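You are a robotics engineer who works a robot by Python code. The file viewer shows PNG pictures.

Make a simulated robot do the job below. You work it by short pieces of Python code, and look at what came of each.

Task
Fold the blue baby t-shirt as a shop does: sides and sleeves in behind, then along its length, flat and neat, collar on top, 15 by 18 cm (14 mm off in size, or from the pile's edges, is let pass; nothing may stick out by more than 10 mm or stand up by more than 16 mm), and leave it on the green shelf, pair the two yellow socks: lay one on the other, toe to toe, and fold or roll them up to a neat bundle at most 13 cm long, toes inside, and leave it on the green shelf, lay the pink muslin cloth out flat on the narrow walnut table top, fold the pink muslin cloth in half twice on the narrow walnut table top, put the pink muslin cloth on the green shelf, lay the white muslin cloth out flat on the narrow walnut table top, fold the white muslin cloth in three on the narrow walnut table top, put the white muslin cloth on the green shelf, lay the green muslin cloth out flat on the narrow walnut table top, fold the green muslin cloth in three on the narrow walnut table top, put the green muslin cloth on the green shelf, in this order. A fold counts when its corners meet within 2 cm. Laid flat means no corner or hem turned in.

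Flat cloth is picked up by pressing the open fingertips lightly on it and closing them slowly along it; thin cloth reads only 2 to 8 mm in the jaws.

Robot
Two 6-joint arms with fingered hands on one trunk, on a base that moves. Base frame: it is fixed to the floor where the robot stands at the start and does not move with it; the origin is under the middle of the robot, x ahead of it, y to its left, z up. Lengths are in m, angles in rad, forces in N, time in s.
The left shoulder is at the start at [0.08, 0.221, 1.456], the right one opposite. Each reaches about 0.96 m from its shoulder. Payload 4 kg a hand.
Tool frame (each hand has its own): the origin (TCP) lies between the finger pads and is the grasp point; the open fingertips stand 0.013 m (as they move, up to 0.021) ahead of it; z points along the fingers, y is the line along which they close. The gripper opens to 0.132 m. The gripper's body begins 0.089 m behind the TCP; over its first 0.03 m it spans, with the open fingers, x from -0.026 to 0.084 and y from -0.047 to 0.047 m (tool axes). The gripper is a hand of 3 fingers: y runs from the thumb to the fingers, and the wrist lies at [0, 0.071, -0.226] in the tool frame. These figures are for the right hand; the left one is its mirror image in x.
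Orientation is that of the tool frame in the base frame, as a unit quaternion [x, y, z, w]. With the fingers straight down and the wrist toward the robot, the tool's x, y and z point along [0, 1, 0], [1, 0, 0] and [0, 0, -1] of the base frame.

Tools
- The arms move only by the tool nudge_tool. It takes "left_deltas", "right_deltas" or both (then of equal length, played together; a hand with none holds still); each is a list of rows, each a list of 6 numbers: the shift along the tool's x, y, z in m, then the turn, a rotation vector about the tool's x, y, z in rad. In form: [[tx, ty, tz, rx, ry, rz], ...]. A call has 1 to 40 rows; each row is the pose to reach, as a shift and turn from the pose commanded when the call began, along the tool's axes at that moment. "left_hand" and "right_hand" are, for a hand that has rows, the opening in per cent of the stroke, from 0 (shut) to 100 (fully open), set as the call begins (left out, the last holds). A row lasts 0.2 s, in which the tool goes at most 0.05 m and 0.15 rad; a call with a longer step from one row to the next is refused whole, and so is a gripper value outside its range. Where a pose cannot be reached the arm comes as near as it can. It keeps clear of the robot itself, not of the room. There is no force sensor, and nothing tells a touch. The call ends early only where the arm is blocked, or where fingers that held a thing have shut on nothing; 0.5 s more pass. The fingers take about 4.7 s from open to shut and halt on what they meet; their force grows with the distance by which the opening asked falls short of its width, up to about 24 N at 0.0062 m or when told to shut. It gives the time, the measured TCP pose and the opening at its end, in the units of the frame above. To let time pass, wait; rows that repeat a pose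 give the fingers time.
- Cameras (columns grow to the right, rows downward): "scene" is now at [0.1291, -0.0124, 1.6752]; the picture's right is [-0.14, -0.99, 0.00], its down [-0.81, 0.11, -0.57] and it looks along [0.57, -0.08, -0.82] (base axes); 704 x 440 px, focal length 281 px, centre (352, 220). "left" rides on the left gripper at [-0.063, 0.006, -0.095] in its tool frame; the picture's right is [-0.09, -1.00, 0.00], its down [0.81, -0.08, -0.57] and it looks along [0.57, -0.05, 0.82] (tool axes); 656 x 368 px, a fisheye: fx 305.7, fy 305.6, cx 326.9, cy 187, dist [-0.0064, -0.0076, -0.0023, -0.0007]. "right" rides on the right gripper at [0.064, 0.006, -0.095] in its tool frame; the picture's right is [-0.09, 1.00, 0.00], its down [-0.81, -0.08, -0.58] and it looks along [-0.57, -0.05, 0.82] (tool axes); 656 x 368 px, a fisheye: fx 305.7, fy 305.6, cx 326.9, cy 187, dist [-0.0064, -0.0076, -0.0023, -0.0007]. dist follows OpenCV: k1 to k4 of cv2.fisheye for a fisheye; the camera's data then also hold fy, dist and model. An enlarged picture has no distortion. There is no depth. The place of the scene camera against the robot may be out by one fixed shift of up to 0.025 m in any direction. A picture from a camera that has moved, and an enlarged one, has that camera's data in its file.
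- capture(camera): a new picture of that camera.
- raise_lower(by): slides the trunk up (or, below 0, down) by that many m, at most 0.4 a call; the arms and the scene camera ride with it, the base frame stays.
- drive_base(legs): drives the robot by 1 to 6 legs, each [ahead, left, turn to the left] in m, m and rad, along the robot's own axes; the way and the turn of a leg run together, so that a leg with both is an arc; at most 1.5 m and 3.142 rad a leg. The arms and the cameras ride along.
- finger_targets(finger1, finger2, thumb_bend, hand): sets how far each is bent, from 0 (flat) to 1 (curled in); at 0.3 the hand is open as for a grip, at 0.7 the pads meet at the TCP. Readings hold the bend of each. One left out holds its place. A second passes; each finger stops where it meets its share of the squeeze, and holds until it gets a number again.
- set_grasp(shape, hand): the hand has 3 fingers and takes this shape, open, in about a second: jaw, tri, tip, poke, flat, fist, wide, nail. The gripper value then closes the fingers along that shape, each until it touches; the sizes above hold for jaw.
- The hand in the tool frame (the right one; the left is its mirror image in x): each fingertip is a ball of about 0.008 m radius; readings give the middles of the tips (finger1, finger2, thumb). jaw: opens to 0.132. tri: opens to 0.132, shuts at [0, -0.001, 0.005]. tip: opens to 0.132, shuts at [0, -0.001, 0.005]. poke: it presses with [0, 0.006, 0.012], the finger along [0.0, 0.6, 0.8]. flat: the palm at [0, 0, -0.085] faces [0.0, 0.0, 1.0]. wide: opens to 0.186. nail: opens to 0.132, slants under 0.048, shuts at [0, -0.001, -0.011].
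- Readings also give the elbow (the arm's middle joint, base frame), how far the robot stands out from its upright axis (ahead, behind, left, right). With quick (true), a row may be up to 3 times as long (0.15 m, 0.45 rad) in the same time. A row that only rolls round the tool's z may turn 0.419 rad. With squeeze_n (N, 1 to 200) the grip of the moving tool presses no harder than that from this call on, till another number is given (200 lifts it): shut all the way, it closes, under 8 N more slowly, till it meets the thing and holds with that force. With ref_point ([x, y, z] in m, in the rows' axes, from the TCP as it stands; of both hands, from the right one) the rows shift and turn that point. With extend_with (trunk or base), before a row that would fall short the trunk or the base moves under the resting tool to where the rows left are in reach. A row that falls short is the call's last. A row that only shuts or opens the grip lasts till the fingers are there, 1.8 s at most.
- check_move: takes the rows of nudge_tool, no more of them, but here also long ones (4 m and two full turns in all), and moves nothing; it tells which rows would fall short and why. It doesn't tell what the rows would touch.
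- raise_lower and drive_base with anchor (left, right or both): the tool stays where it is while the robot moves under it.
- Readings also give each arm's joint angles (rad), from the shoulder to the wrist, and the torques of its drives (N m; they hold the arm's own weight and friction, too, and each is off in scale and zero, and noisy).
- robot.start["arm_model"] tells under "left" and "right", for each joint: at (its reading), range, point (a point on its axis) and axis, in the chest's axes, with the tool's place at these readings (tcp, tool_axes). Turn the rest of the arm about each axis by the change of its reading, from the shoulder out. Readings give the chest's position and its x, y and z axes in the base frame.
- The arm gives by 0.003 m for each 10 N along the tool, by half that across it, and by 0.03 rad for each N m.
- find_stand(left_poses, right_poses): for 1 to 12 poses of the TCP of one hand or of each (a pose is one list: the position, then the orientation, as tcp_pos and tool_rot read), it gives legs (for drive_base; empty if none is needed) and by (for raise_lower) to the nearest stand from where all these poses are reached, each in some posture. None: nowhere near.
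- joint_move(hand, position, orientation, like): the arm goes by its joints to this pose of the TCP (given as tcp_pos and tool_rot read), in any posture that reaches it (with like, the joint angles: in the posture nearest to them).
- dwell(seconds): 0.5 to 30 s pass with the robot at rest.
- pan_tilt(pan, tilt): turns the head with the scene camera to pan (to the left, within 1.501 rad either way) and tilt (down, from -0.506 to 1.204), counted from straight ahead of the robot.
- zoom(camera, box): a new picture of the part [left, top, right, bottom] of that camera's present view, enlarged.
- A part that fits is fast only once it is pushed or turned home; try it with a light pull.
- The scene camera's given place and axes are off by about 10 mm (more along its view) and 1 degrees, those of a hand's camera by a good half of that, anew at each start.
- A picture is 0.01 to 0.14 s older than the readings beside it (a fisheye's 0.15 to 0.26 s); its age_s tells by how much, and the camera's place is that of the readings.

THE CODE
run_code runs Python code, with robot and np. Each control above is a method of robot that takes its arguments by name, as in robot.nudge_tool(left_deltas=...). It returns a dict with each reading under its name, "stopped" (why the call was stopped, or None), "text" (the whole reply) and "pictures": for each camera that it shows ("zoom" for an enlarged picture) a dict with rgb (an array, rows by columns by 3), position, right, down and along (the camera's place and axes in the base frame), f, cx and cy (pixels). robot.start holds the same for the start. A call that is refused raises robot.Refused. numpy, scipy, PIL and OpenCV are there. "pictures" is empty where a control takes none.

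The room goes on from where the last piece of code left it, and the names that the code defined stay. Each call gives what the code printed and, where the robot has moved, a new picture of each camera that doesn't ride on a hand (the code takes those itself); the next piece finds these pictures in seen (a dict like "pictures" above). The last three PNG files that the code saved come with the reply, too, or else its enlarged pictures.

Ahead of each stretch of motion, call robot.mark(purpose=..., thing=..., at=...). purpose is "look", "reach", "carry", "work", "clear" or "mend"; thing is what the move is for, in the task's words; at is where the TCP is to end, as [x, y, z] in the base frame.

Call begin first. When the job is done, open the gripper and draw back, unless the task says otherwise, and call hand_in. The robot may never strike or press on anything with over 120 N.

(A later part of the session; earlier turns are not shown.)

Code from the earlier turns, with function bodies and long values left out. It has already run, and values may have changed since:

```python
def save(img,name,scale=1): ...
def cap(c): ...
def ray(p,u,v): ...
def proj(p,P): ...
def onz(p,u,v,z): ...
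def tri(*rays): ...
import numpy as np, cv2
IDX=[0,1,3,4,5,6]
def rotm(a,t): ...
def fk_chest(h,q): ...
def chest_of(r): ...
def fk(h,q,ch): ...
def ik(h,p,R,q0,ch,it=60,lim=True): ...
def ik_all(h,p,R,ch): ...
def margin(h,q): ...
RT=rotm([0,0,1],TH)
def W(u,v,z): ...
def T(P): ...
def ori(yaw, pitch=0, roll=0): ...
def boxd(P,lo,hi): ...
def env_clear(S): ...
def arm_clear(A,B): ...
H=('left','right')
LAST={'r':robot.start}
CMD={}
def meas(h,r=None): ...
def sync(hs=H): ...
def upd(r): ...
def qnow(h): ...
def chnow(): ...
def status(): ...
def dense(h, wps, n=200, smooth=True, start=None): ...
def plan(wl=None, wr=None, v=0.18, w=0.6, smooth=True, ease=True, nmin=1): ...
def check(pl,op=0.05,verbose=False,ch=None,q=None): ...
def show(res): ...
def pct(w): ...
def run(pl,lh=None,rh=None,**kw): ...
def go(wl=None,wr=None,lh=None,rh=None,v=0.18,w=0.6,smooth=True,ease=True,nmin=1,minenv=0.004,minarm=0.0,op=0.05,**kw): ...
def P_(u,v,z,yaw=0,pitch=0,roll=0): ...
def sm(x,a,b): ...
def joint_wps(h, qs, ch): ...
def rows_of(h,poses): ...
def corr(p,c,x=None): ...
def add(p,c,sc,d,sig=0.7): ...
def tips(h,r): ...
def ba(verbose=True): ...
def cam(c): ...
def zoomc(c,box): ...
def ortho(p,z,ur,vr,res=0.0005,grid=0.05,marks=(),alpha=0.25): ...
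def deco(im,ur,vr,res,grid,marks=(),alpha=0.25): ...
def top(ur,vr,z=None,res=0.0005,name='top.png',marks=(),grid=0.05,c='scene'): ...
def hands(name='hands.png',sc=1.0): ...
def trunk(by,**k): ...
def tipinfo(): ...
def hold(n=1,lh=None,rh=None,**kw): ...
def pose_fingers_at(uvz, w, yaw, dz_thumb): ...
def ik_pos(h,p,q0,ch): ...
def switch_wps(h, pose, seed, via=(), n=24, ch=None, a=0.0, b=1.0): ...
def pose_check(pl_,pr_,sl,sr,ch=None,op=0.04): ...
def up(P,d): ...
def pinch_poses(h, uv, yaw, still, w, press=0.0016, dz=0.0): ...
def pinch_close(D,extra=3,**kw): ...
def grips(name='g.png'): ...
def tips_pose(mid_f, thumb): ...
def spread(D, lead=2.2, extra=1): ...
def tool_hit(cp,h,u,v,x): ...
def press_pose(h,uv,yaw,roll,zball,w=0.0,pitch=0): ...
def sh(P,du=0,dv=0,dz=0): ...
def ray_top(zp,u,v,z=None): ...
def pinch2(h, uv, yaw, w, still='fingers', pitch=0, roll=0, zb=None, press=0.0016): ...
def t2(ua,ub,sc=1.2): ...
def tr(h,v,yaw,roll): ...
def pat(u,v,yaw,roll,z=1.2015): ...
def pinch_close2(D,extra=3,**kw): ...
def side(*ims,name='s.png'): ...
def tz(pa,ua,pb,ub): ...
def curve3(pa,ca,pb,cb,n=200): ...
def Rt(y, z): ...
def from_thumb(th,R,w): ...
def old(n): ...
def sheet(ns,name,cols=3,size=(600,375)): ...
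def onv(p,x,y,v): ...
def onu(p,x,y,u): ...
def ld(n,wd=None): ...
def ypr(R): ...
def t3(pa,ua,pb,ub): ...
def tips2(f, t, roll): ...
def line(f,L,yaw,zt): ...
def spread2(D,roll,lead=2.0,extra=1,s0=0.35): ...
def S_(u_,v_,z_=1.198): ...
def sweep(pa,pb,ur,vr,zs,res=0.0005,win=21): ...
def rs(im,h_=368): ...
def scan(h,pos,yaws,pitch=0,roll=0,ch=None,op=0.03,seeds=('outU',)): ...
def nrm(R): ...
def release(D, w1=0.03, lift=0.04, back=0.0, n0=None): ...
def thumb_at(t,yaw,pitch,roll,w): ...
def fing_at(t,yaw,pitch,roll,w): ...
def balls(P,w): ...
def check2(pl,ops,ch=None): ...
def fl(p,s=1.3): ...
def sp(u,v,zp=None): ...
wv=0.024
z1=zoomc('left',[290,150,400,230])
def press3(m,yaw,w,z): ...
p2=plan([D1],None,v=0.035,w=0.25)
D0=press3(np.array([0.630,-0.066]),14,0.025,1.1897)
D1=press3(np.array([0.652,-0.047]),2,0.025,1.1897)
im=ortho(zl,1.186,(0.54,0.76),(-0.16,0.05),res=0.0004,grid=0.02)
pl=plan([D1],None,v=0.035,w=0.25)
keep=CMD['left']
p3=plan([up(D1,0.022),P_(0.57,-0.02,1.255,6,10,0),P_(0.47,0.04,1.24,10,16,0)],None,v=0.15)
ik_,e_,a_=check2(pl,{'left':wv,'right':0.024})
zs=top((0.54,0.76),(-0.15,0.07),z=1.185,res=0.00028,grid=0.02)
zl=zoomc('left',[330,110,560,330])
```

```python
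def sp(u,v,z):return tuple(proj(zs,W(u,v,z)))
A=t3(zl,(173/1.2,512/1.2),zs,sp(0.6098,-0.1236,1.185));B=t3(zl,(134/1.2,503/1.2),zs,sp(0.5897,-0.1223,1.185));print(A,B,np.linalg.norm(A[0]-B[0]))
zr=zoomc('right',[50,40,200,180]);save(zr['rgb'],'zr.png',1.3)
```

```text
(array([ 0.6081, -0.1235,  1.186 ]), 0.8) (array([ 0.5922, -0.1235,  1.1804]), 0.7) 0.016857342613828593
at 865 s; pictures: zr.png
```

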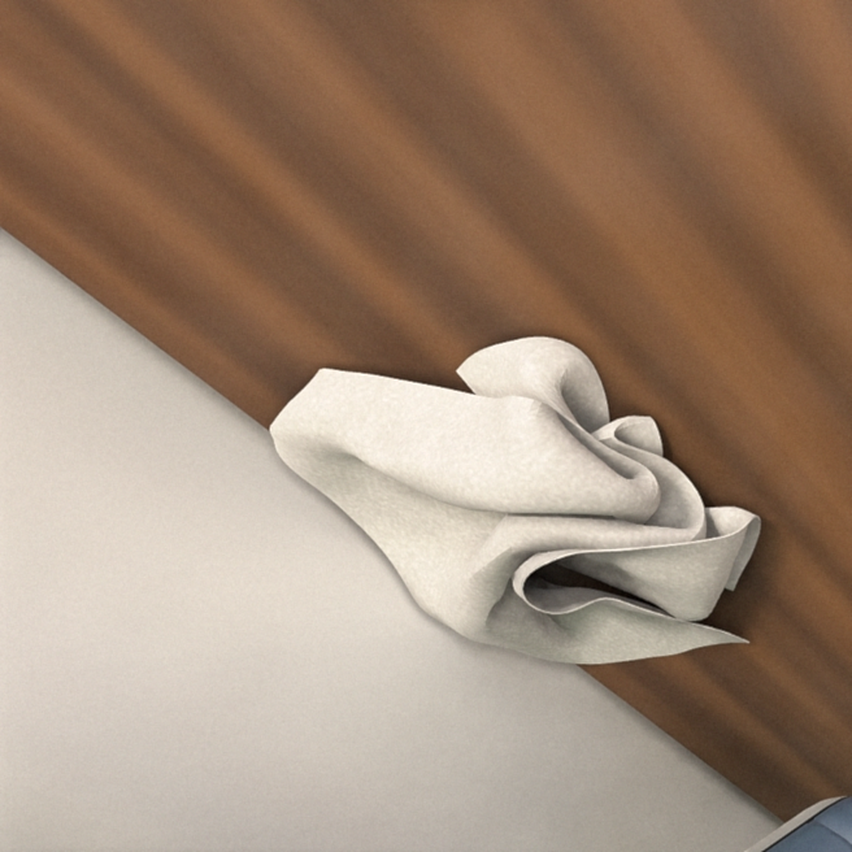

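```python
print(RT);ang=np.arctan2(RT[1,0],RT[0,0]);print(np.degrees(ang))
r=LAST['r'];print({k:r[k] for k in r if k not in('pictures','text') and not k.startswith(('left_','right_'))})
ch=chnow()
def ch_moved(dv,du,turn,z):
    Rz=rotm([0,0,1],turn);c=Rz@np.array([ch[0][0],ch[0][1],0])+W(du,dv,0);c[2]=z
    return c,Rz@ch[1]
for z in(1.36,1.40,1.44):
    c2=ch_moved(-0.25,0,ang,z);print('chest',z,T(c2[0]))
    vc=-0.225
    for nm,u_,z_,pt in(('lay end',0.675,0.825,-12),('hang',0.335,0.885,0),('swing end',0.335,0.855,35),('repinch',0.65,0.815,0),('fold end',0.49,0.825,-35)):
        print(nm,end=' ');pose_check(P_(u_,vc+0.11,z_,7,pt,0),P_(u_,vc-0.11,z_,-7,pt,0),[-0.3,0.2,0,1.6,-0.3,-1.1,-2.7],[-0.3,0.2,0,1.6,-0.3,-1.1,-2.7],ch=c2,op=0.03)
c2=ch_moved(-0.25,0,ang,1.582)
for u_,pt in((0.755,-8),(0.655,-12)):
    pose_check(P_(u_,-0.29+0.07,1.21,5,pt,-3),P_(u_,-0.29-0.07,1.21,-5,pt,3),[-0.3,0.2,0,1.6,-0.3,-1.1,-2.7],[-0.3,0.2,0,1.6,-0.3,-1.1,-2.7],ch=c2,op=0.02)
```

```text
[[ 0.9939  0.1101  0.    ]
 [-0.1101  0.9939  0.    ]
 [ 0.      0.      1.    ]]
-6.32
{'stopped': None, 'clock': 865.3, "left joints allow a turn about the tool's z of": [0.349, -0.873], 'trunk travel left (down, up)': [-0.835, 0.005], 'robot x, y, heading': [-0.0017, 0.002, 0.0], 'stands out': [0.52, 0.29, 0.32, 0.38], 'chest position': [0.002, -0.0009, 1.5827], 'chest axes': [[1.0, 0.0, -0.0013], [0.0, 1.0, 0.0006], [0.0013, -0.0006, 1.0]], 'head pan, tilt': [-0.138, 0.958]}
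chest 1.36 [ 0.002  -0.2509  1.36  ]
lay end [-0.16  0.58  1.07 -0.16 -1.19 -2.84] 0.0 [-0.25  0.62  1.01 -0.21 -1.18 -2.75] 0.0 (0.024, 'thumb', 'table') (0.024, 'thumb', 'table') (0.095, 'wrist', 'wrist')
hang [-0.46 -0.42  2.42 -0.37 -1.4  -2.61] 0.0 [-0.66 -0.33  2.36 -0.47 -1.5  -2.45] 0.0 (0.091, 'thumb', 'table') (0.091, 'thumb', 'table') (0.097, 'wrist', 'wrist')
swing end [-0.93 -0.73  2.25 -1.29 -1.02 -1.6 ] 0.0 [-1.13 -0.6   2.2  -1.28 -1.23 -1.62] 0.0 (0.072, 'fing', 'table') (0.072, 'fing', 'table') (0.107, 'wrist', 'wrist')
repinch [-0.18  0.36  1.38 -0.22 -1.07 -2.8 ] 0.0 [-0.28  0.39  1.32 -0.29 -1.08 -2.68] 0.0 (0.017, 'fing', 'table') (0.017, 'fing', 'table') (0.095, 'wrist', 'wrist')
fold end [-0.19  0.31  1.47 -0.09 -1.72 -2.87] 0.0 [-0.29  0.34  1.42 -0.1  -1.71 -2.77] 0.0 (0.008, 'thumb', 'table') (0.008, 'thumb', 'table') (0.095, 'wrist', 'wrist')
chest 1.4 [ 0.002  -0.2509  1.4   ]
lay end [-0.16  0.6   0.93 -0.17 -1.07 -2.82] 0.0 [-0.25  0.64  0.86 -0.22 -1.06 -2.71] 0.0 (0.024, 'thumb', 'table') (0.024, 'thumb', 'table') (0.095, 'wrist', 'wrist')
hang [-0.46 -0.45  2.32 -0.38 -1.28 -2.56] 0.0 [-0.66 -0.37  2.27 -0.48 -1.39 -2.39] 0.0 (0.091, 'thumb', 'table') (0.091, 'thumb', 'table') (0.097, 'wrist', 'wrist')
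swing end [-0.93 -0.71  2.12 -1.36 -0.99 -1.48] 0.0 [-1.13 -0.59  2.07 -1.32 -1.2  -1.51] 0.0 (0.072, 'fing', 'table') (0.072, 'fing', 'table') (0.109, 'wrist', 'wrist')
repinch [-0.18  0.36  1.26 -0.24 -0.96 -2.76] 0.0 [-0.28  0.39  1.2  -0.31 -0.97 -2.64] 0.0 (0.017, 'fing', 'table') (0.017, 'fing', 'table') (0.096, 'wrist', 'wrist')
fold end [-0.19  0.3   1.36 -0.09 -1.6  -2.86] 0.0 [-0.29  0.34  1.31 -0.1  -1.6  -2.76] 0.0 (0.008, 'thumb', 'table') (0.008, 'thumb', 'table') (0.095, 'wrist', 'wrist')
chest 1.44 [ 0.002  -0.2509  1.44  ]
lay end [-0.16  0.64  0.74 -0.19 -0.92 -2.79] 0.0 [-0.25  0.69  0.64 -0.25 -0.9  -2.67] 0.0 (0.024, 'thumb', 'table') (0.024, 'thumb', 'table') (0.095, 'wrist', 'wrist')
hang [-0.46 -0.47  2.21 -0.4  -1.17 -2.51] 0.0 [-0.66 -0.39  2.16 -0.49 -1.28 -2.33] 0.0 (0.091, 'thumb', 'table') (0.091, 'thumb', 'table') (0.097, 'wrist', 'wrist')
swing end [-0.93 -0.67  1.99 -1.42 -0.97 -1.36] 0.0 [-1.13 -0.56  1.94 -1.36 -1.17 -1.4 ] 0.0 (0.072, 'fing', 'table') (0.072, 'fing', 'table') (0.107, 'wrist', 'wrist')
repinch [-0.18  0.37  1.12 -0.26 -0.83 -2.72] 0.0 [-0.28  0.41  1.06 -0.35 -0.85 -2.59] 0.0 (0.017, 'fing', 'table') (0.017, 'fing', 'table') (0.096, 'wrist', 'wrist')
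fold end [-0.19  0.31  1.24 -0.09 -1.48 -2.85] 0.0 [-0.29  0.35  1.18 -0.1  -1.48 -2.75] 0.0 (0.008, 'thumb', 'table') (0.008, 'thumb', 'table') (0.095, 'wrist', 'wrist')
[-0.28  0.94  0.9  -0.17 -1.3  -2.76] 0.0 [-0.17  0.87  1.03 -0.11 -1.35 -2.88] 0.0 (-0.024, 'palm', 'wall') (-0.024, 'palm', 'wall') (0.044, 'wrist', 'wrist')
[-0.32  0.68  1.39 -0.16 -1.61 -2.76] 0.0 [-0.19  0.63  1.48 -0.1  -1.64 -2.88] 0.0 (0.025, 'thumb', 'shelf') (0.018, 'cam', 'brR') (0.044, 'wrist', 'wrist')
at 865 s; pictures: none, as the robot has not moved
```

```python
a=cam('left');b=cam('right');s_=cam('scene')
im=ortho(a,0.0,(-0.5,0.8),(-1.2,0.4),res=0.003,grid=0.2);im2=ortho(s_,0.0,(-0.5,0.8),(-1.2,0.4),res=0.003,grid=0.2);save(np.hstack([im,im2]),'o.png')
save(np.hstack([a['rgb'],b['rgb']]),'hands.png',1.2)
```

```text
at 865 s; pictures: o.png, hands.png
```

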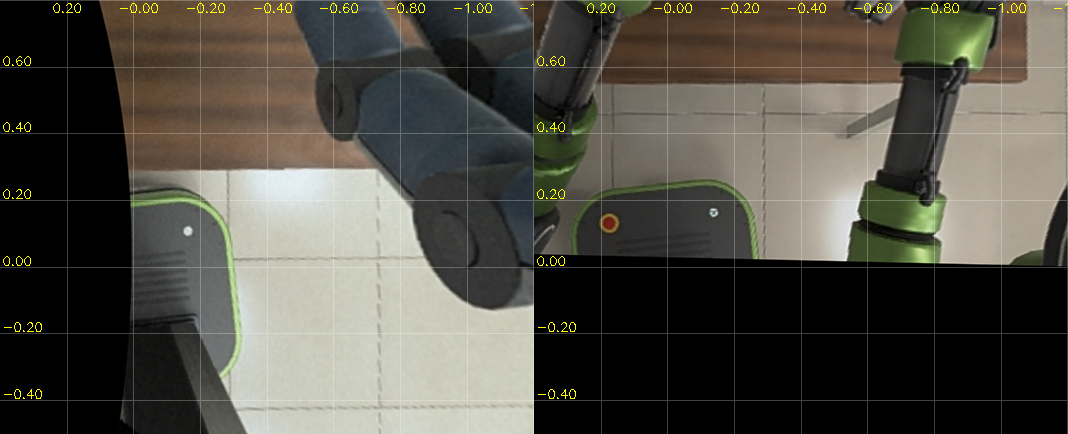

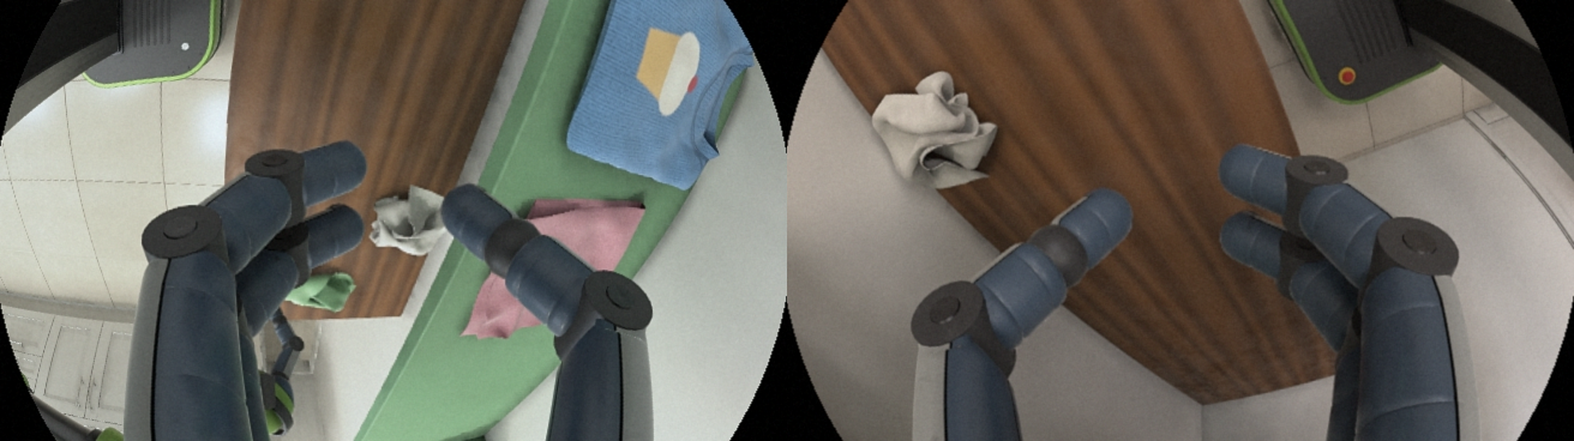

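```python
robot.mark(purpose='reach',thing='white muslin cloth',at=W(0.66,-0.19,0.87).tolist())
r=go([P_(0.43,0.25,1.135,22,6,0)],[P_(0.43,-0.225,1.135,-16,6,4)],v=0.2)
r=upd(robot.drive_base(legs=[[-0.0138,-0.2496,-0.1103]]));sync();print(r['robot x, y, heading'],r['stopped']);status()
r=trunk(-0.183);status();print(T(np.array(r['chest position'])),r['chest axes'])
for h in H:print(h,ypr(CMD[h][1]))
zs=top((0.34,0.80),(-0.58,0.05),res=0.0006)
```

```text
[-0.0286, -0.2442, -0.104] None
left uvz [ 0.4546 -0.0412  1.1364] err mm [0. 0. 0.] rot err 0.0 w 0.0258 q [-0.12 -0.17  2.3  -0.26 -1.36 -2.78]
right uvz [ 0.4044 -0.5131  1.1358] err mm [0. 0. 0.] rot err 0.0 w 0.0266 q [ 0.16 -0.32  2.42 -0.09 -1.31 -2.89]
clock 870.9 chest z 1.5827 stopped None
left uvz [ 0.4547 -0.0426  0.9543] err mm [0. 0. 0.] rot err 0.0 w 0.0258 q [-0.13 -0.17  2.3  -0.26 -1.37 -2.78]
right uvz [ 0.4048 -0.5137  0.9538] err mm [0. 0. 0.] rot err 0.0 w 0.0266 q [ 0.15 -0.32  2.42 -0.09 -1.32 -2.89]
clock 873.6 chest z 1.3997 stopped None
[ 0.0027 -0.2459  1.3997] [[0.9945, -0.1051, -0.0013], [0.1051, 0.9945, 0.0001], [0.0013, -0.0003, 1.0]]
left [15.9  6.  -0.9]
right [-21.9   6.7   3.5]
at 874 s; pictures: scene, top.png
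```

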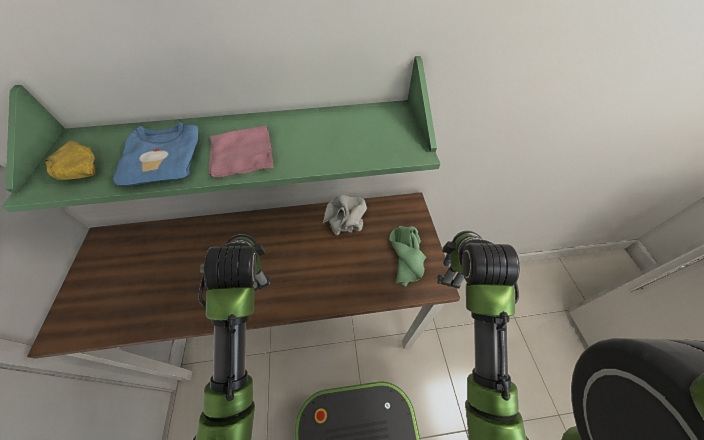

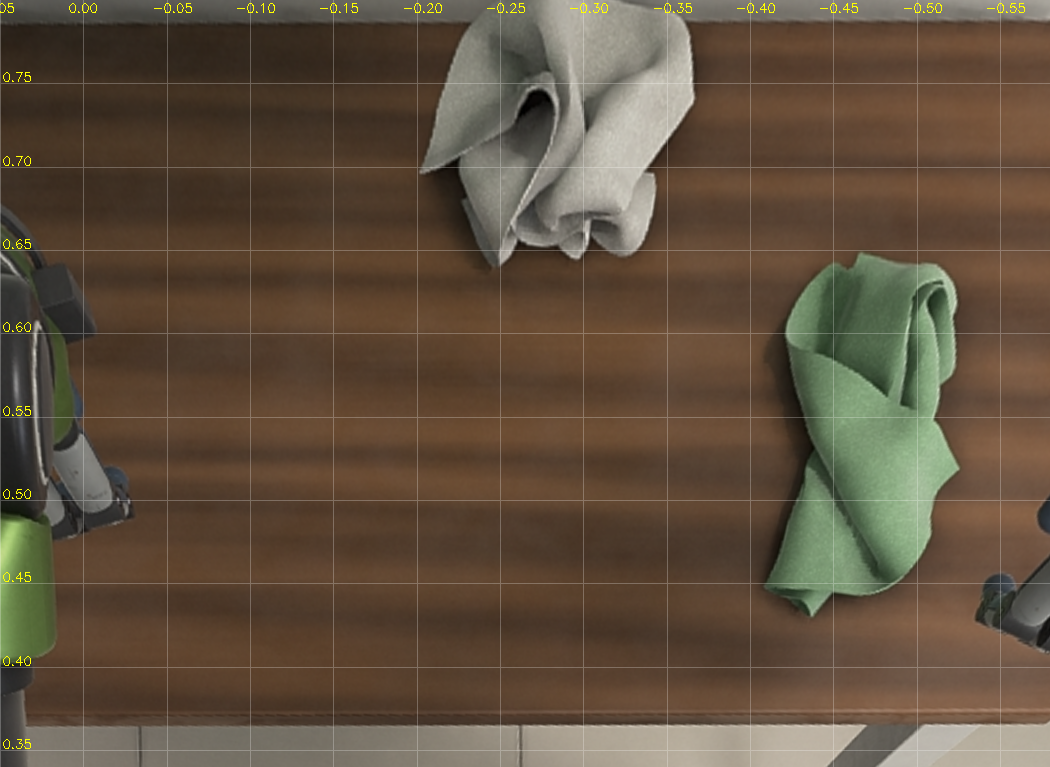

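```python
def zat(c,P,half):
    p=cam(c);x,y=proj(p,W(*P));h_,w_=p['rgb'].shape[:2]
    return zoomc(c,[max(0,x-half),max(0,y-half),min(w_,x+half),min(h_,y+half)])
zs=zat('scene',(0.71,-0.28,0.83),30);save(zs['rgb'],'zs.png',1.4)
zl=zat('left',(0.71,-0.28,0.83),70);zr=zat('right',(0.71,-0.28,0.83),70);side(zl['rgb'][::-1,::-1],zr['rgb'][::-1,::-1])
zp=zat('scene',(0.63,-0.11,1.186),25);save(zp['rgb'],'zp.png',1.2)
```

```text
at 874 s; pictures: zs.png, s.png, zp.png
```

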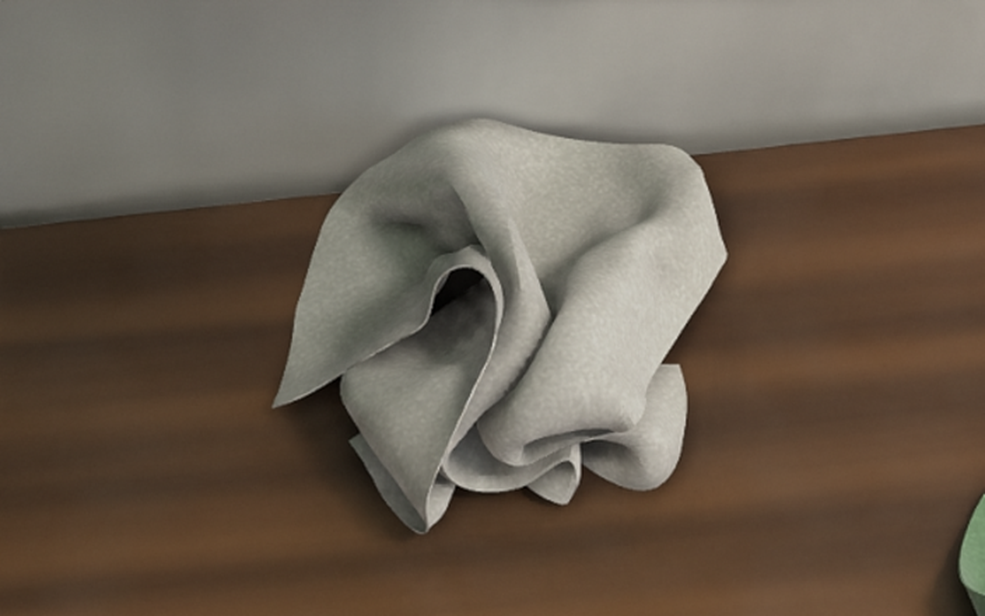

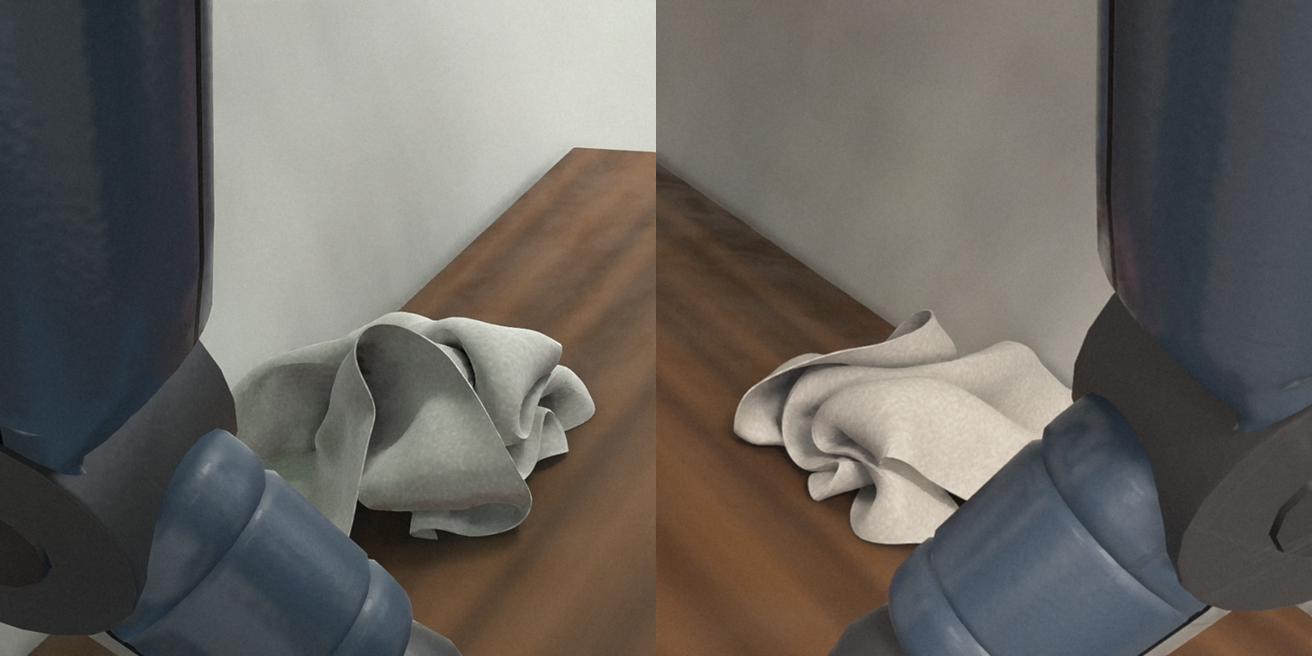

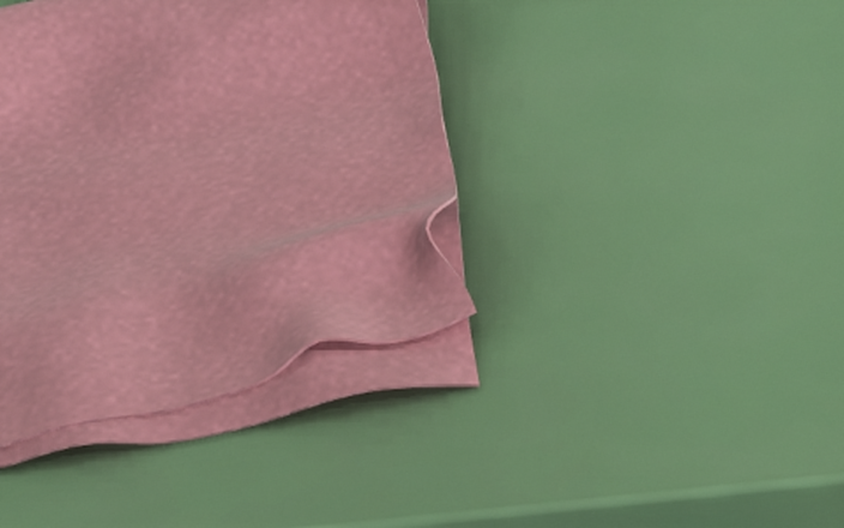

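```python
PA=P_(0.665,-0.175,0.872,25,14,0)
robot.mark(purpose='reach',thing='white muslin cloth',at=W(0.71,-0.228,0.825).tolist())
wl=[P_(0.53,-0.09,0.905,20,12,0),PA];wr=[P_(0.42,-0.47,0.94,-19,7,4),P_(0.44,-0.42,0.925,-15,8,4)]
pl=plan(wl,wr,v=0.18);ik_,e_,a_=check2(pl,{'left':0.035,'right':0.03});assert ik_<0.002 and a_>0.005 and e_>0.005
r=run(pl,0.035,None);status()
zl=zat('left',(0.71,-0.24,0.83),110);zr=zat('right',(0.71,-0.24,0.83),60);side(zl['rgb'],zr['rgb'])
zs=zat('scene',(0.71,-0.26,0.83),30);save(zs['rgb'],'zs.png',1.4)
```

```text
ik 0.0 mar 0.13 (0.033, 'wrist', 'shelf', 'left', 8) (0.167, 'wrist', 'palm', 9) 10 {'left': [-0.37, 0.34, 1.39, -0.65, -1.05, -2.17], 'right': [-0.18, -0.26, 2.27, -0.26, -1.23, -2.67]}
left uvz [ 0.6642 -0.1744  0.8715] err mm [-0.8  0.6 -0.5] rot err 0.004 w 0.0365 q [-0.37  0.33  1.41 -0.65 -1.05 -2.17]
right uvz [ 0.439  -0.4207  0.9236] err mm [-1.  -0.7 -1.4] rot err 0.004 w 0.0266 q [-0.18 -0.27  2.28 -0.26 -1.23 -2.68]
clock 876.1 chest z 1.3998 stopped None
at 876 s; pictures: scene, s.png, zs.png
```

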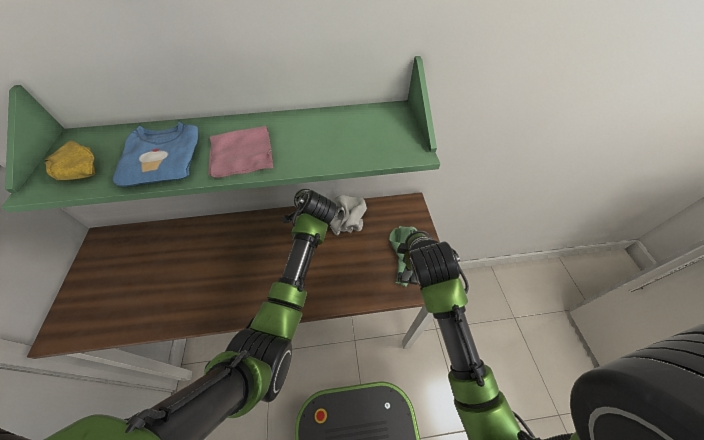

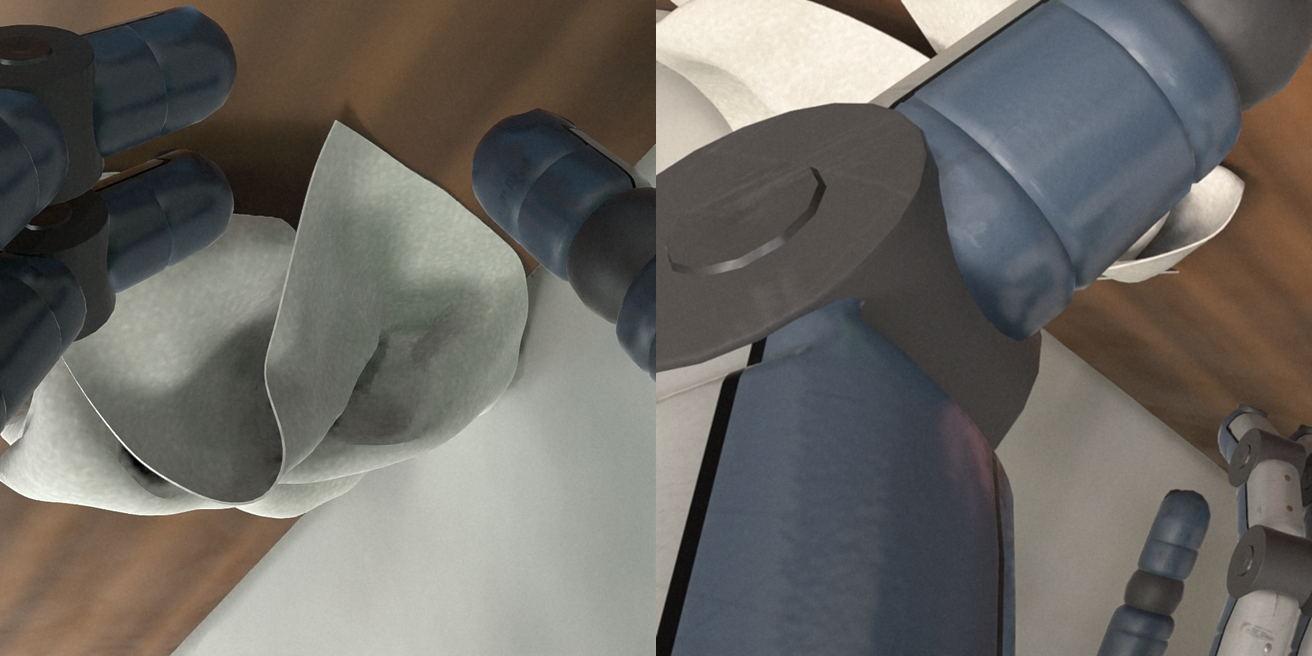

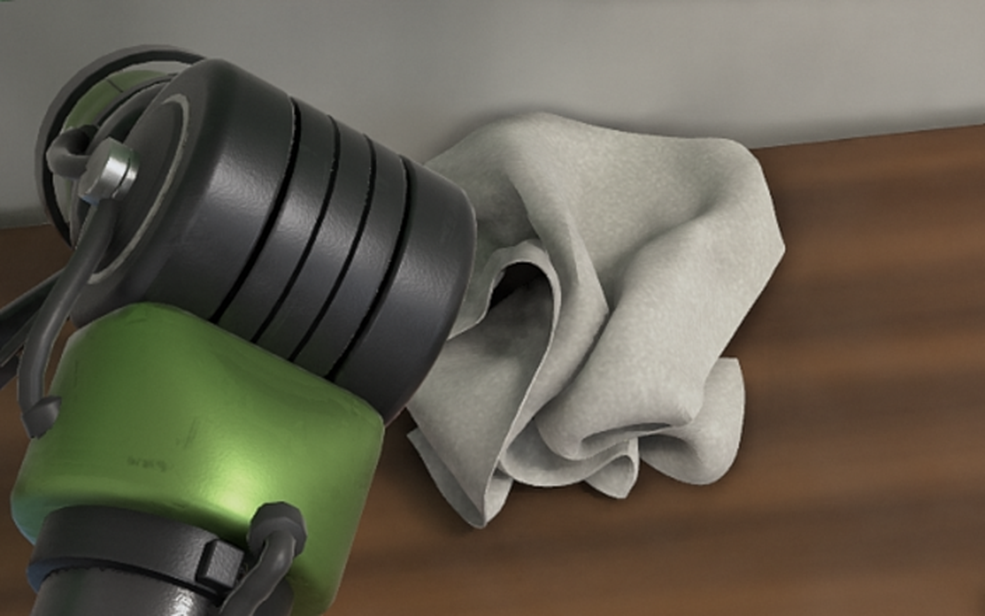

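```python
def trace(pa,PA_,pb,PB_,n=60):
    # for each pixel in PA_ (picture pa) find the best point on polyline PB_ in picture pb
    PB_=np.array(PB_,float);s=np.r_[0,np.cumsum(np.linalg.norm(np.diff(PB_,axis=0),axis=1))];tt=np.linspace(0,s[-1],n*4)
    Q=np.c_[np.interp(tt,s,PB_[:,0]),np.interp(tt,s,PB_[:,1])]
    for px in PA_:
        best=min((t3(pa,px,pb,tuple(q)) for q in Q),key=lambda r:r[1]);print(np.round(px,0),best)
cv=lambda L:[((x+57)/1.4,(y-5)/1.4) for x,y in L]
print('A',t3(zl,(335,121),zs,cv([(272,407)])[0]))
trace(zl,[(318,165),(300,215),(283,290),(266,370)],zs,cv([(272,407),(305,393),(340,375),(380,350),(420,330),(432,312)]))
trace(zl,[(380,148),(430,185),(490,228),(525,290)],zs,cv([(272,407),(285,380),(295,320),(305,275),(330,215),(360,180)]))
```

```text
A (array([ 0.6939, -0.2016,  0.8092]), 0.5)
[318 165] (array([ 0.6956, -0.2131,  0.8121]), 0.0)
[300 215] (array([ 0.6941, -0.2227,  0.8206]), 0.0)
[283 290] (array([ 0.6963, -0.2386,  0.8303]), 0.0)
[266 370] (array([ 0.699 , -0.2559,  0.8407]), 0.0)
[380 148] (array([ 0.7132, -0.2076,  0.8036]), 0.1)
[430 185] (array([ 0.7322, -0.212 ,  0.8055]), 0.1)
[490 228] (array([ 0.7625, -0.2208,  0.8027]), 0.1)
[525 290] (array([ 0.7933, -0.2396,  0.8023]), 0.1)
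at 876 s; pictures: none, as the robot has not moved
```

```python
f0=np.array([0.6795,-0.2040,0.8108]);t0=np.array([0.7275,-0.2215,0.8098])
A0,w0=tips2(f0,t0,0);print(w0,ypr(A0[1]),balls(A0,w0))
d=W(*(t0-f0));d[2]=0;d/=np.linalg.norm(d)
A1=(A0[0]+d*0.003,A0[1])
pl=plan([(up(A0,0.035)[0]+W(-0.008,0.012,0),ori(-8,5,0)),up(A0,0.014),A0],None,v=0.08,w=0.55);ik_,e_,a_=check2(pl,{'left':0.035,'right':0.03});assert ik_<0.002 and a_>0.005 and e_>0.005
r=run(pl,w0,None);tipinfo()
z0=zoomc('left',[230,60,480,290])
r=pinch_close({'left':(A0,A1)},extra=2)
r=go([(A1[0]+W(-0.006,0.014,0.022),A1[1])],None,v=0.06,op=0.01);status()
z1=zoomc('left',[230,60,480,290]);side(z0['rgb'],z1['rgb'])
```

```text
0.03410039138793371 [-20.   -2.1   0.8] [[0.6754, -0.2153, 0.8108], [0.6836, -0.1927, 0.8108], [0.7275, -0.2215, 0.8098]]
ik 0.0724 mar 0.0 (0.02, 'fing', 'table', 'left', 10) (0.172, 'wrist', 'palm', 0) 11 {'left': [-0.29, 0.65, 0.79, 0.06, -0.79, -3.0]}
Traceback (most recent call last):
  File "code384", line 5, in <module>
    pl=plan([(up(A0,0.035)[0]+W(-0.008,0.012,0),ori(-8,5,0)),up(A0,0.014),A0],None,v=0.08,w=0.55);ik_,e_,a_=check2(pl,{'left':0.035,'right':0.03});assert ik_<0.002 and a_>0.005 and e_>0.005
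                                                                                                                                                          ^^^^^^^^^^^^^^^^^^^^^^^^^^^^^^^^^^^
AssertionError
at 876 s; pictures: none, as the robot has not moved
```

```python
for yw in(-16,-12,-8,-4):
    for rl in(0,-8,8):
        q,e=ik('left',*P_(0.703,-0.213,0.815,yw,-2,rl),qnow('left'),chnow());print(yw,rl,np.round(q[IDX],2),round(e,4))
print([np.round(q[IDX],2).tolist() for q in ik_all('left',*A0,chnow())])
```

```text
-16 0 [-0.29  0.64  0.81  0.   -0.78 -3.  ] 0.0398
-16 -8 [-0.24  0.61  0.84  0.2  -0.76 -3.  ] 0.0689
-16 8 [-0.35  0.69  0.73 -0.18 -0.8  -3.  ] 0.0123
-12 0 [-0.3   0.64  0.81 -0.07 -0.79 -3.  ] 0.0053
-12 -8 [-0.25  0.61  0.85  0.12 -0.76 -3.  ] 0.0333
-12 8 [-0.35  0.69  0.72 -0.25 -0.8  -2.93] 0.0
-8 0 [-0.31  0.64  0.8  -0.14 -0.79 -2.91] 0.0
-8 -8 [-0.26  0.61  0.85  0.05 -0.77 -3.  ] 0.0
-8 8 [-0.36  0.69  0.71 -0.32 -0.81 -2.82] 0.0
-4 0 [-0.32  0.65  0.8  -0.2  -0.8  -2.8 ] 0.0
-4 -8 [-0.27  0.61  0.85 -0.02 -0.78 -2.89] 0.0
-4 8 [-0.37  0.7   0.69 -0.39 -0.82 -2.72] 0.0
[]
at 876 s; pictures: none, as the robot has not moved
```

```python
an=np.radians(-9.5);dv=np.array([np.cos(an),np.sin(an),0])
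f0=np.array([0.6825,-0.2108,0.8106]);t0=f0+dv*0.046;t0[2]=0.8095
A0,w0=tips2(f0,t0,0);print(w0,ypr(A0[1]),balls(A0,w0))
A1=(A0[0]-W(*dv)*0.012,A0[1])
pl=plan([(up(A0,0.035)[0]+W(-0.008,0.012,0),ori(0,5,0)),up(A0,0.014),A0],None,v=0.08,w=0.55);ik_,e_,a_=check2(pl,{'left':0.035,'right':0.03});assert ik_<0.002 and a_>0.005 and e_>0.005
r=run(pl,w0,None);tipinfo()
z0=zoomc('left',[230,60,480,290])
r=pinch_close({'left':(A0,A1)},extra=2)
r=go([(A1[0]+W(-0.006,0.014,0.022),ori(-5,2,0))],None,v=0.06,op=0.01);status()
z1=zoomc('left',[230,60,480,290]);side(z0['rgb'],z1['rgb'])
```

```text
0.029013150294236498 [-9.5 -2.6  0.4] [[0.6805, -0.2226, 0.8106], [0.6845, -0.199, 0.8106], [0.7279, -0.2184, 0.8095]]
ik 0.0 mar 0.05 (0.018, 'fing', 'table', 'left', 9) (0.172, 'wrist', 'palm', 0) 10 {'left': [-0.31, 0.66, 0.76, -0.12, -0.79, -2.94]}
left tips uvz [[0.6858, -0.1988, 0.8114], [0.6814, -0.2226, 0.8109], [0.7272, -0.2186, 0.8102]] bend [0.62, 0.62, 0.61] tq [0.54, 19.12, -0.27, 7.17, -0.06, 0.46, 0.0]
right tips uvz [[0.4158, -0.4263, 0.9148], [0.4223, -0.4037, 0.9175], [0.4615, -0.4255, 0.9224]] bend [0.62, 0.62, 0.62] tq [-0.54, 5.69, 0.37, 8.09, -0.21, 0.56, -0.2]
left uvz [ 0.6868 -0.1988  0.8359] err mm [-0.3 -0.2 -0.7] rot err 0.003 w 0.0 q [-0.31  0.49  1.12 -0.2  -0.89 -2.85]
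right uvz [ 0.4392 -0.4208  0.9236] err mm [-0.8 -0.8 -1.4] rot err 0.004 w 0.0266 q [-0.18 -0.27  2.28 -0.26 -1.23 -2.68]
clock 882.5 chest z 1.3998 stopped None
at 883 s; pictures: scene, s.png
```

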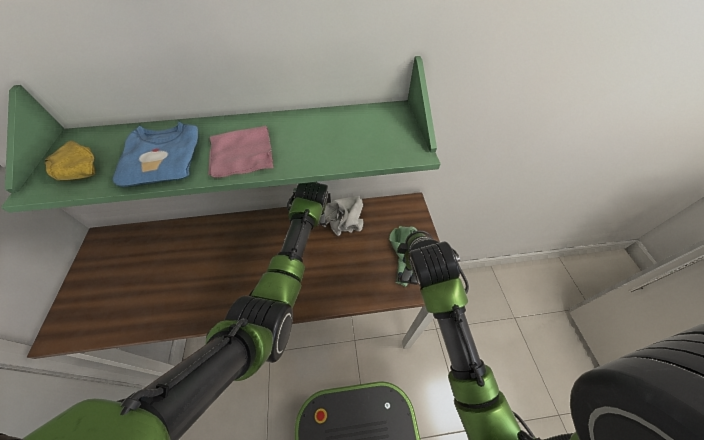

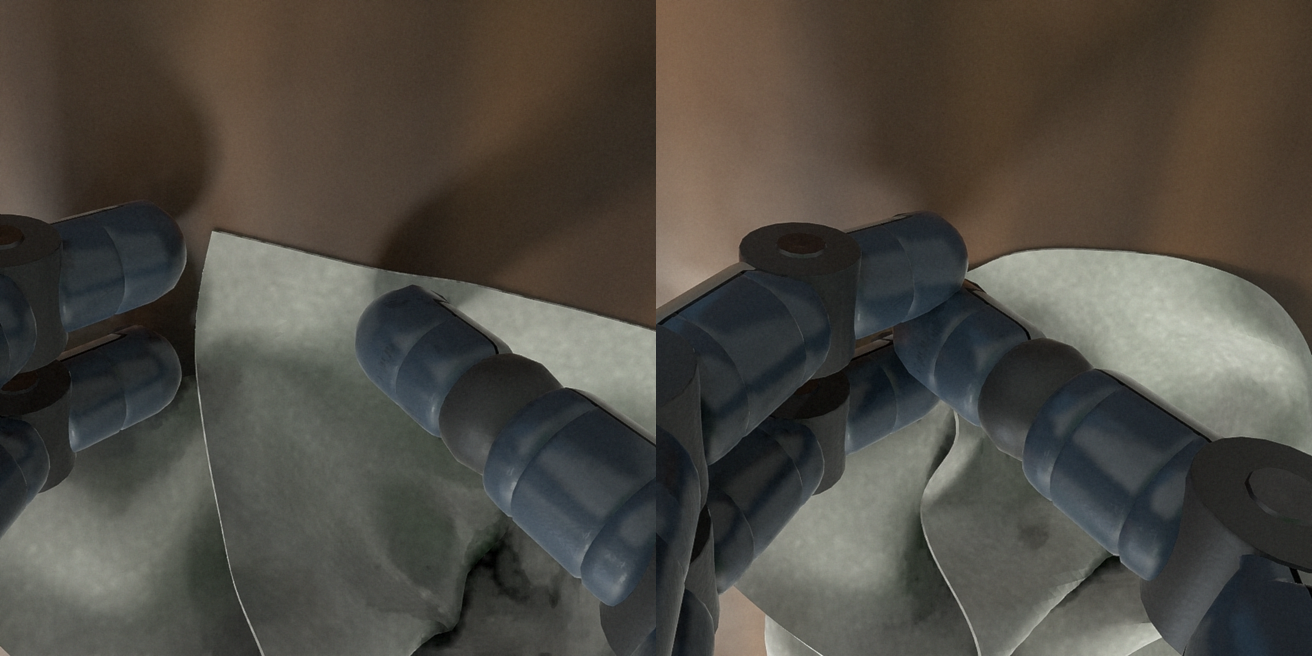

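```python
robot.mark(purpose='work',thing='white muslin cloth',at=W(0.40,-0.06,0.90).tolist())
r=go([P_(0.645,-0.165,0.862,3,10,0)],None,v=0.08,op=0.01);status()
z1=zoomc('left',[230,60,520,330]);z2=zoomc('left',[300,140,390,220]);side(z1['rgb'],z2['rgb'])
zs=zat('scene',(0.69,-0.24,0.83),36);save(zs['rgb'],'zs.png',1.4)
```

```text
left uvz [ 0.6447 -0.1643  0.8616] err mm [-0.3  0.7 -0.4] rot err 0.005 w 0.0 q [-0.31  0.26  1.5  -0.33 -0.94 -2.7 ]
right uvz [ 0.4393 -0.4207  0.9235] err mm [-0.7 -0.7 -1.5] rot err 0.004 w 0.0266 q [-0.18 -0.27  2.28 -0.26 -1.23 -2.68]
clock 884.6 chest z 1.3998 stopped None
at 885 s; pictures: scene, s.png, zs.png
```

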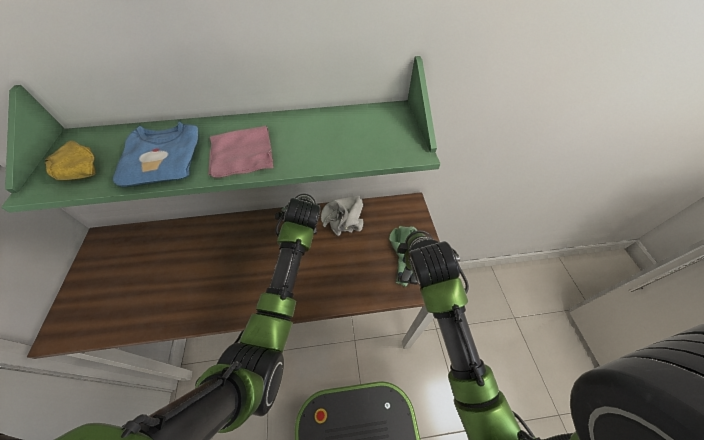

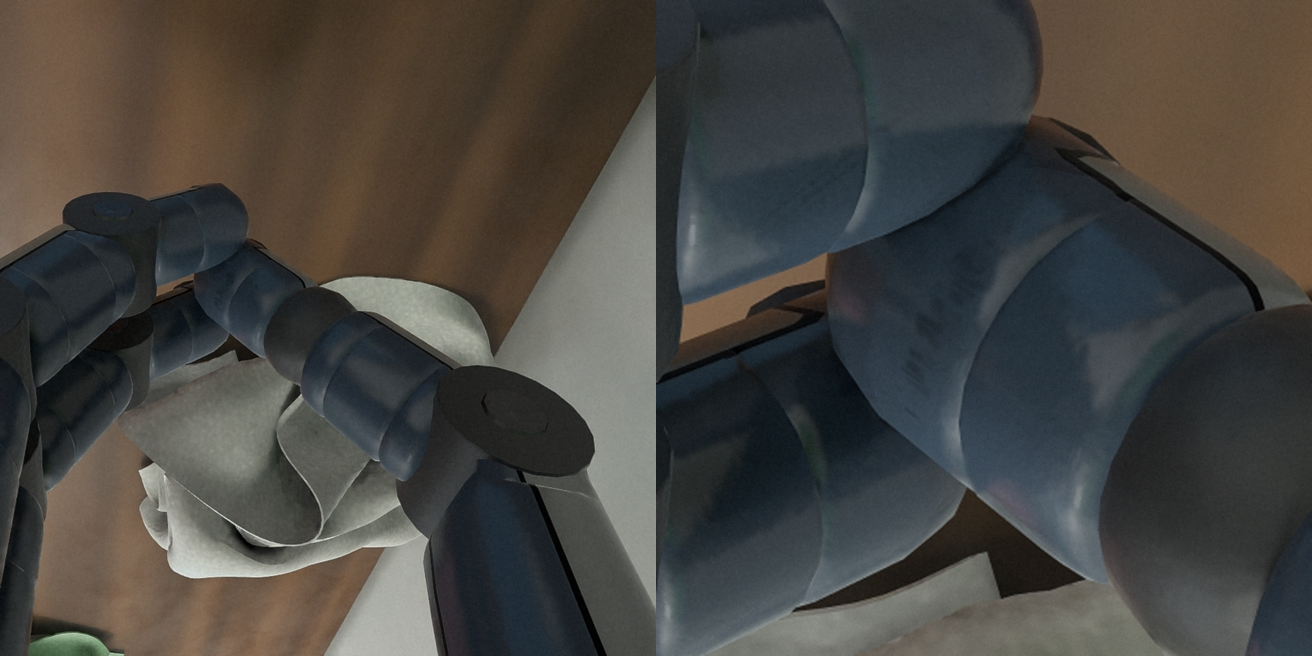

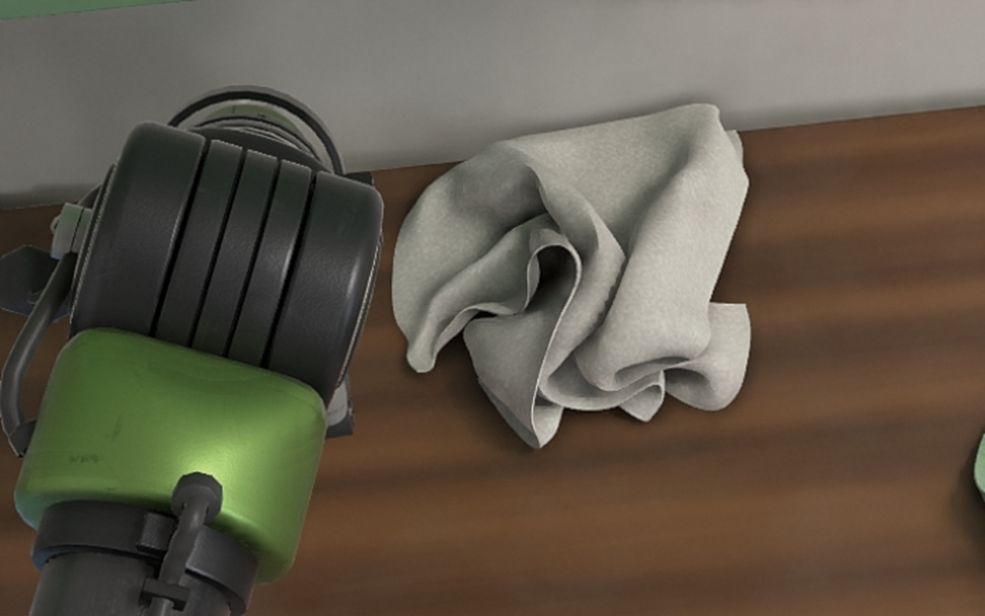

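```python
PA=P_(0.70,-0.195,0.862,62,0,0)
robot.mark(purpose='mend',thing='white muslin cloth',at=W(0.715,-0.215,0.815).tolist())
pl=plan([P_(0.67,-0.175,0.865,35,6,0),PA],None,v=0.1,w=0.7);ik_,e_,a_=check2(pl,{'left':0.035,'right':0.03});assert ik_<0.002 and a_>0.005 and e_>0.005
r=run(pl,0.034,None);status()
zl=zat('left',(0.715,-0.225,0.815),100);save(zl['rgb'],'zl.png',1.5)
im=ortho(zl,0.805,(0.64,0.80),(-0.30,-0.15),res=0.00025,grid=0.02);im2=ortho(zs,0.805,(0.64,0.80),(-0.38,-0.15),res=0.00025,grid=0.02);save(np.hstack([im,im2]),'o.png')
```

```text
ik 0.0 mar 0.34 (0.015, 'fore', 'shelf', 'left', 9) (0.164, 'fore', 'wrist', 9) 10 {'left': [-0.38, 0.81, 0.63, -0.7, -1.4, -1.57]}
left uvz [ 0.7001 -0.1946  0.8613] err mm [ 0.1  0.4 -0.7] rot err 0.004 w 0.0339 q [-0.38  0.79  0.68 -0.7  -1.42 -1.58]
right uvz [ 0.4391 -0.4209  0.9236] err mm [-0.9 -0.9 -1.4] rot err 0.004 w 0.0266 q [-0.18 -0.27  2.28 -0.26 -1.23 -2.68]
clock 887.3 chest z 1.3998 stopped None
at 887 s; pictures: scene, zl.png, o.png
```

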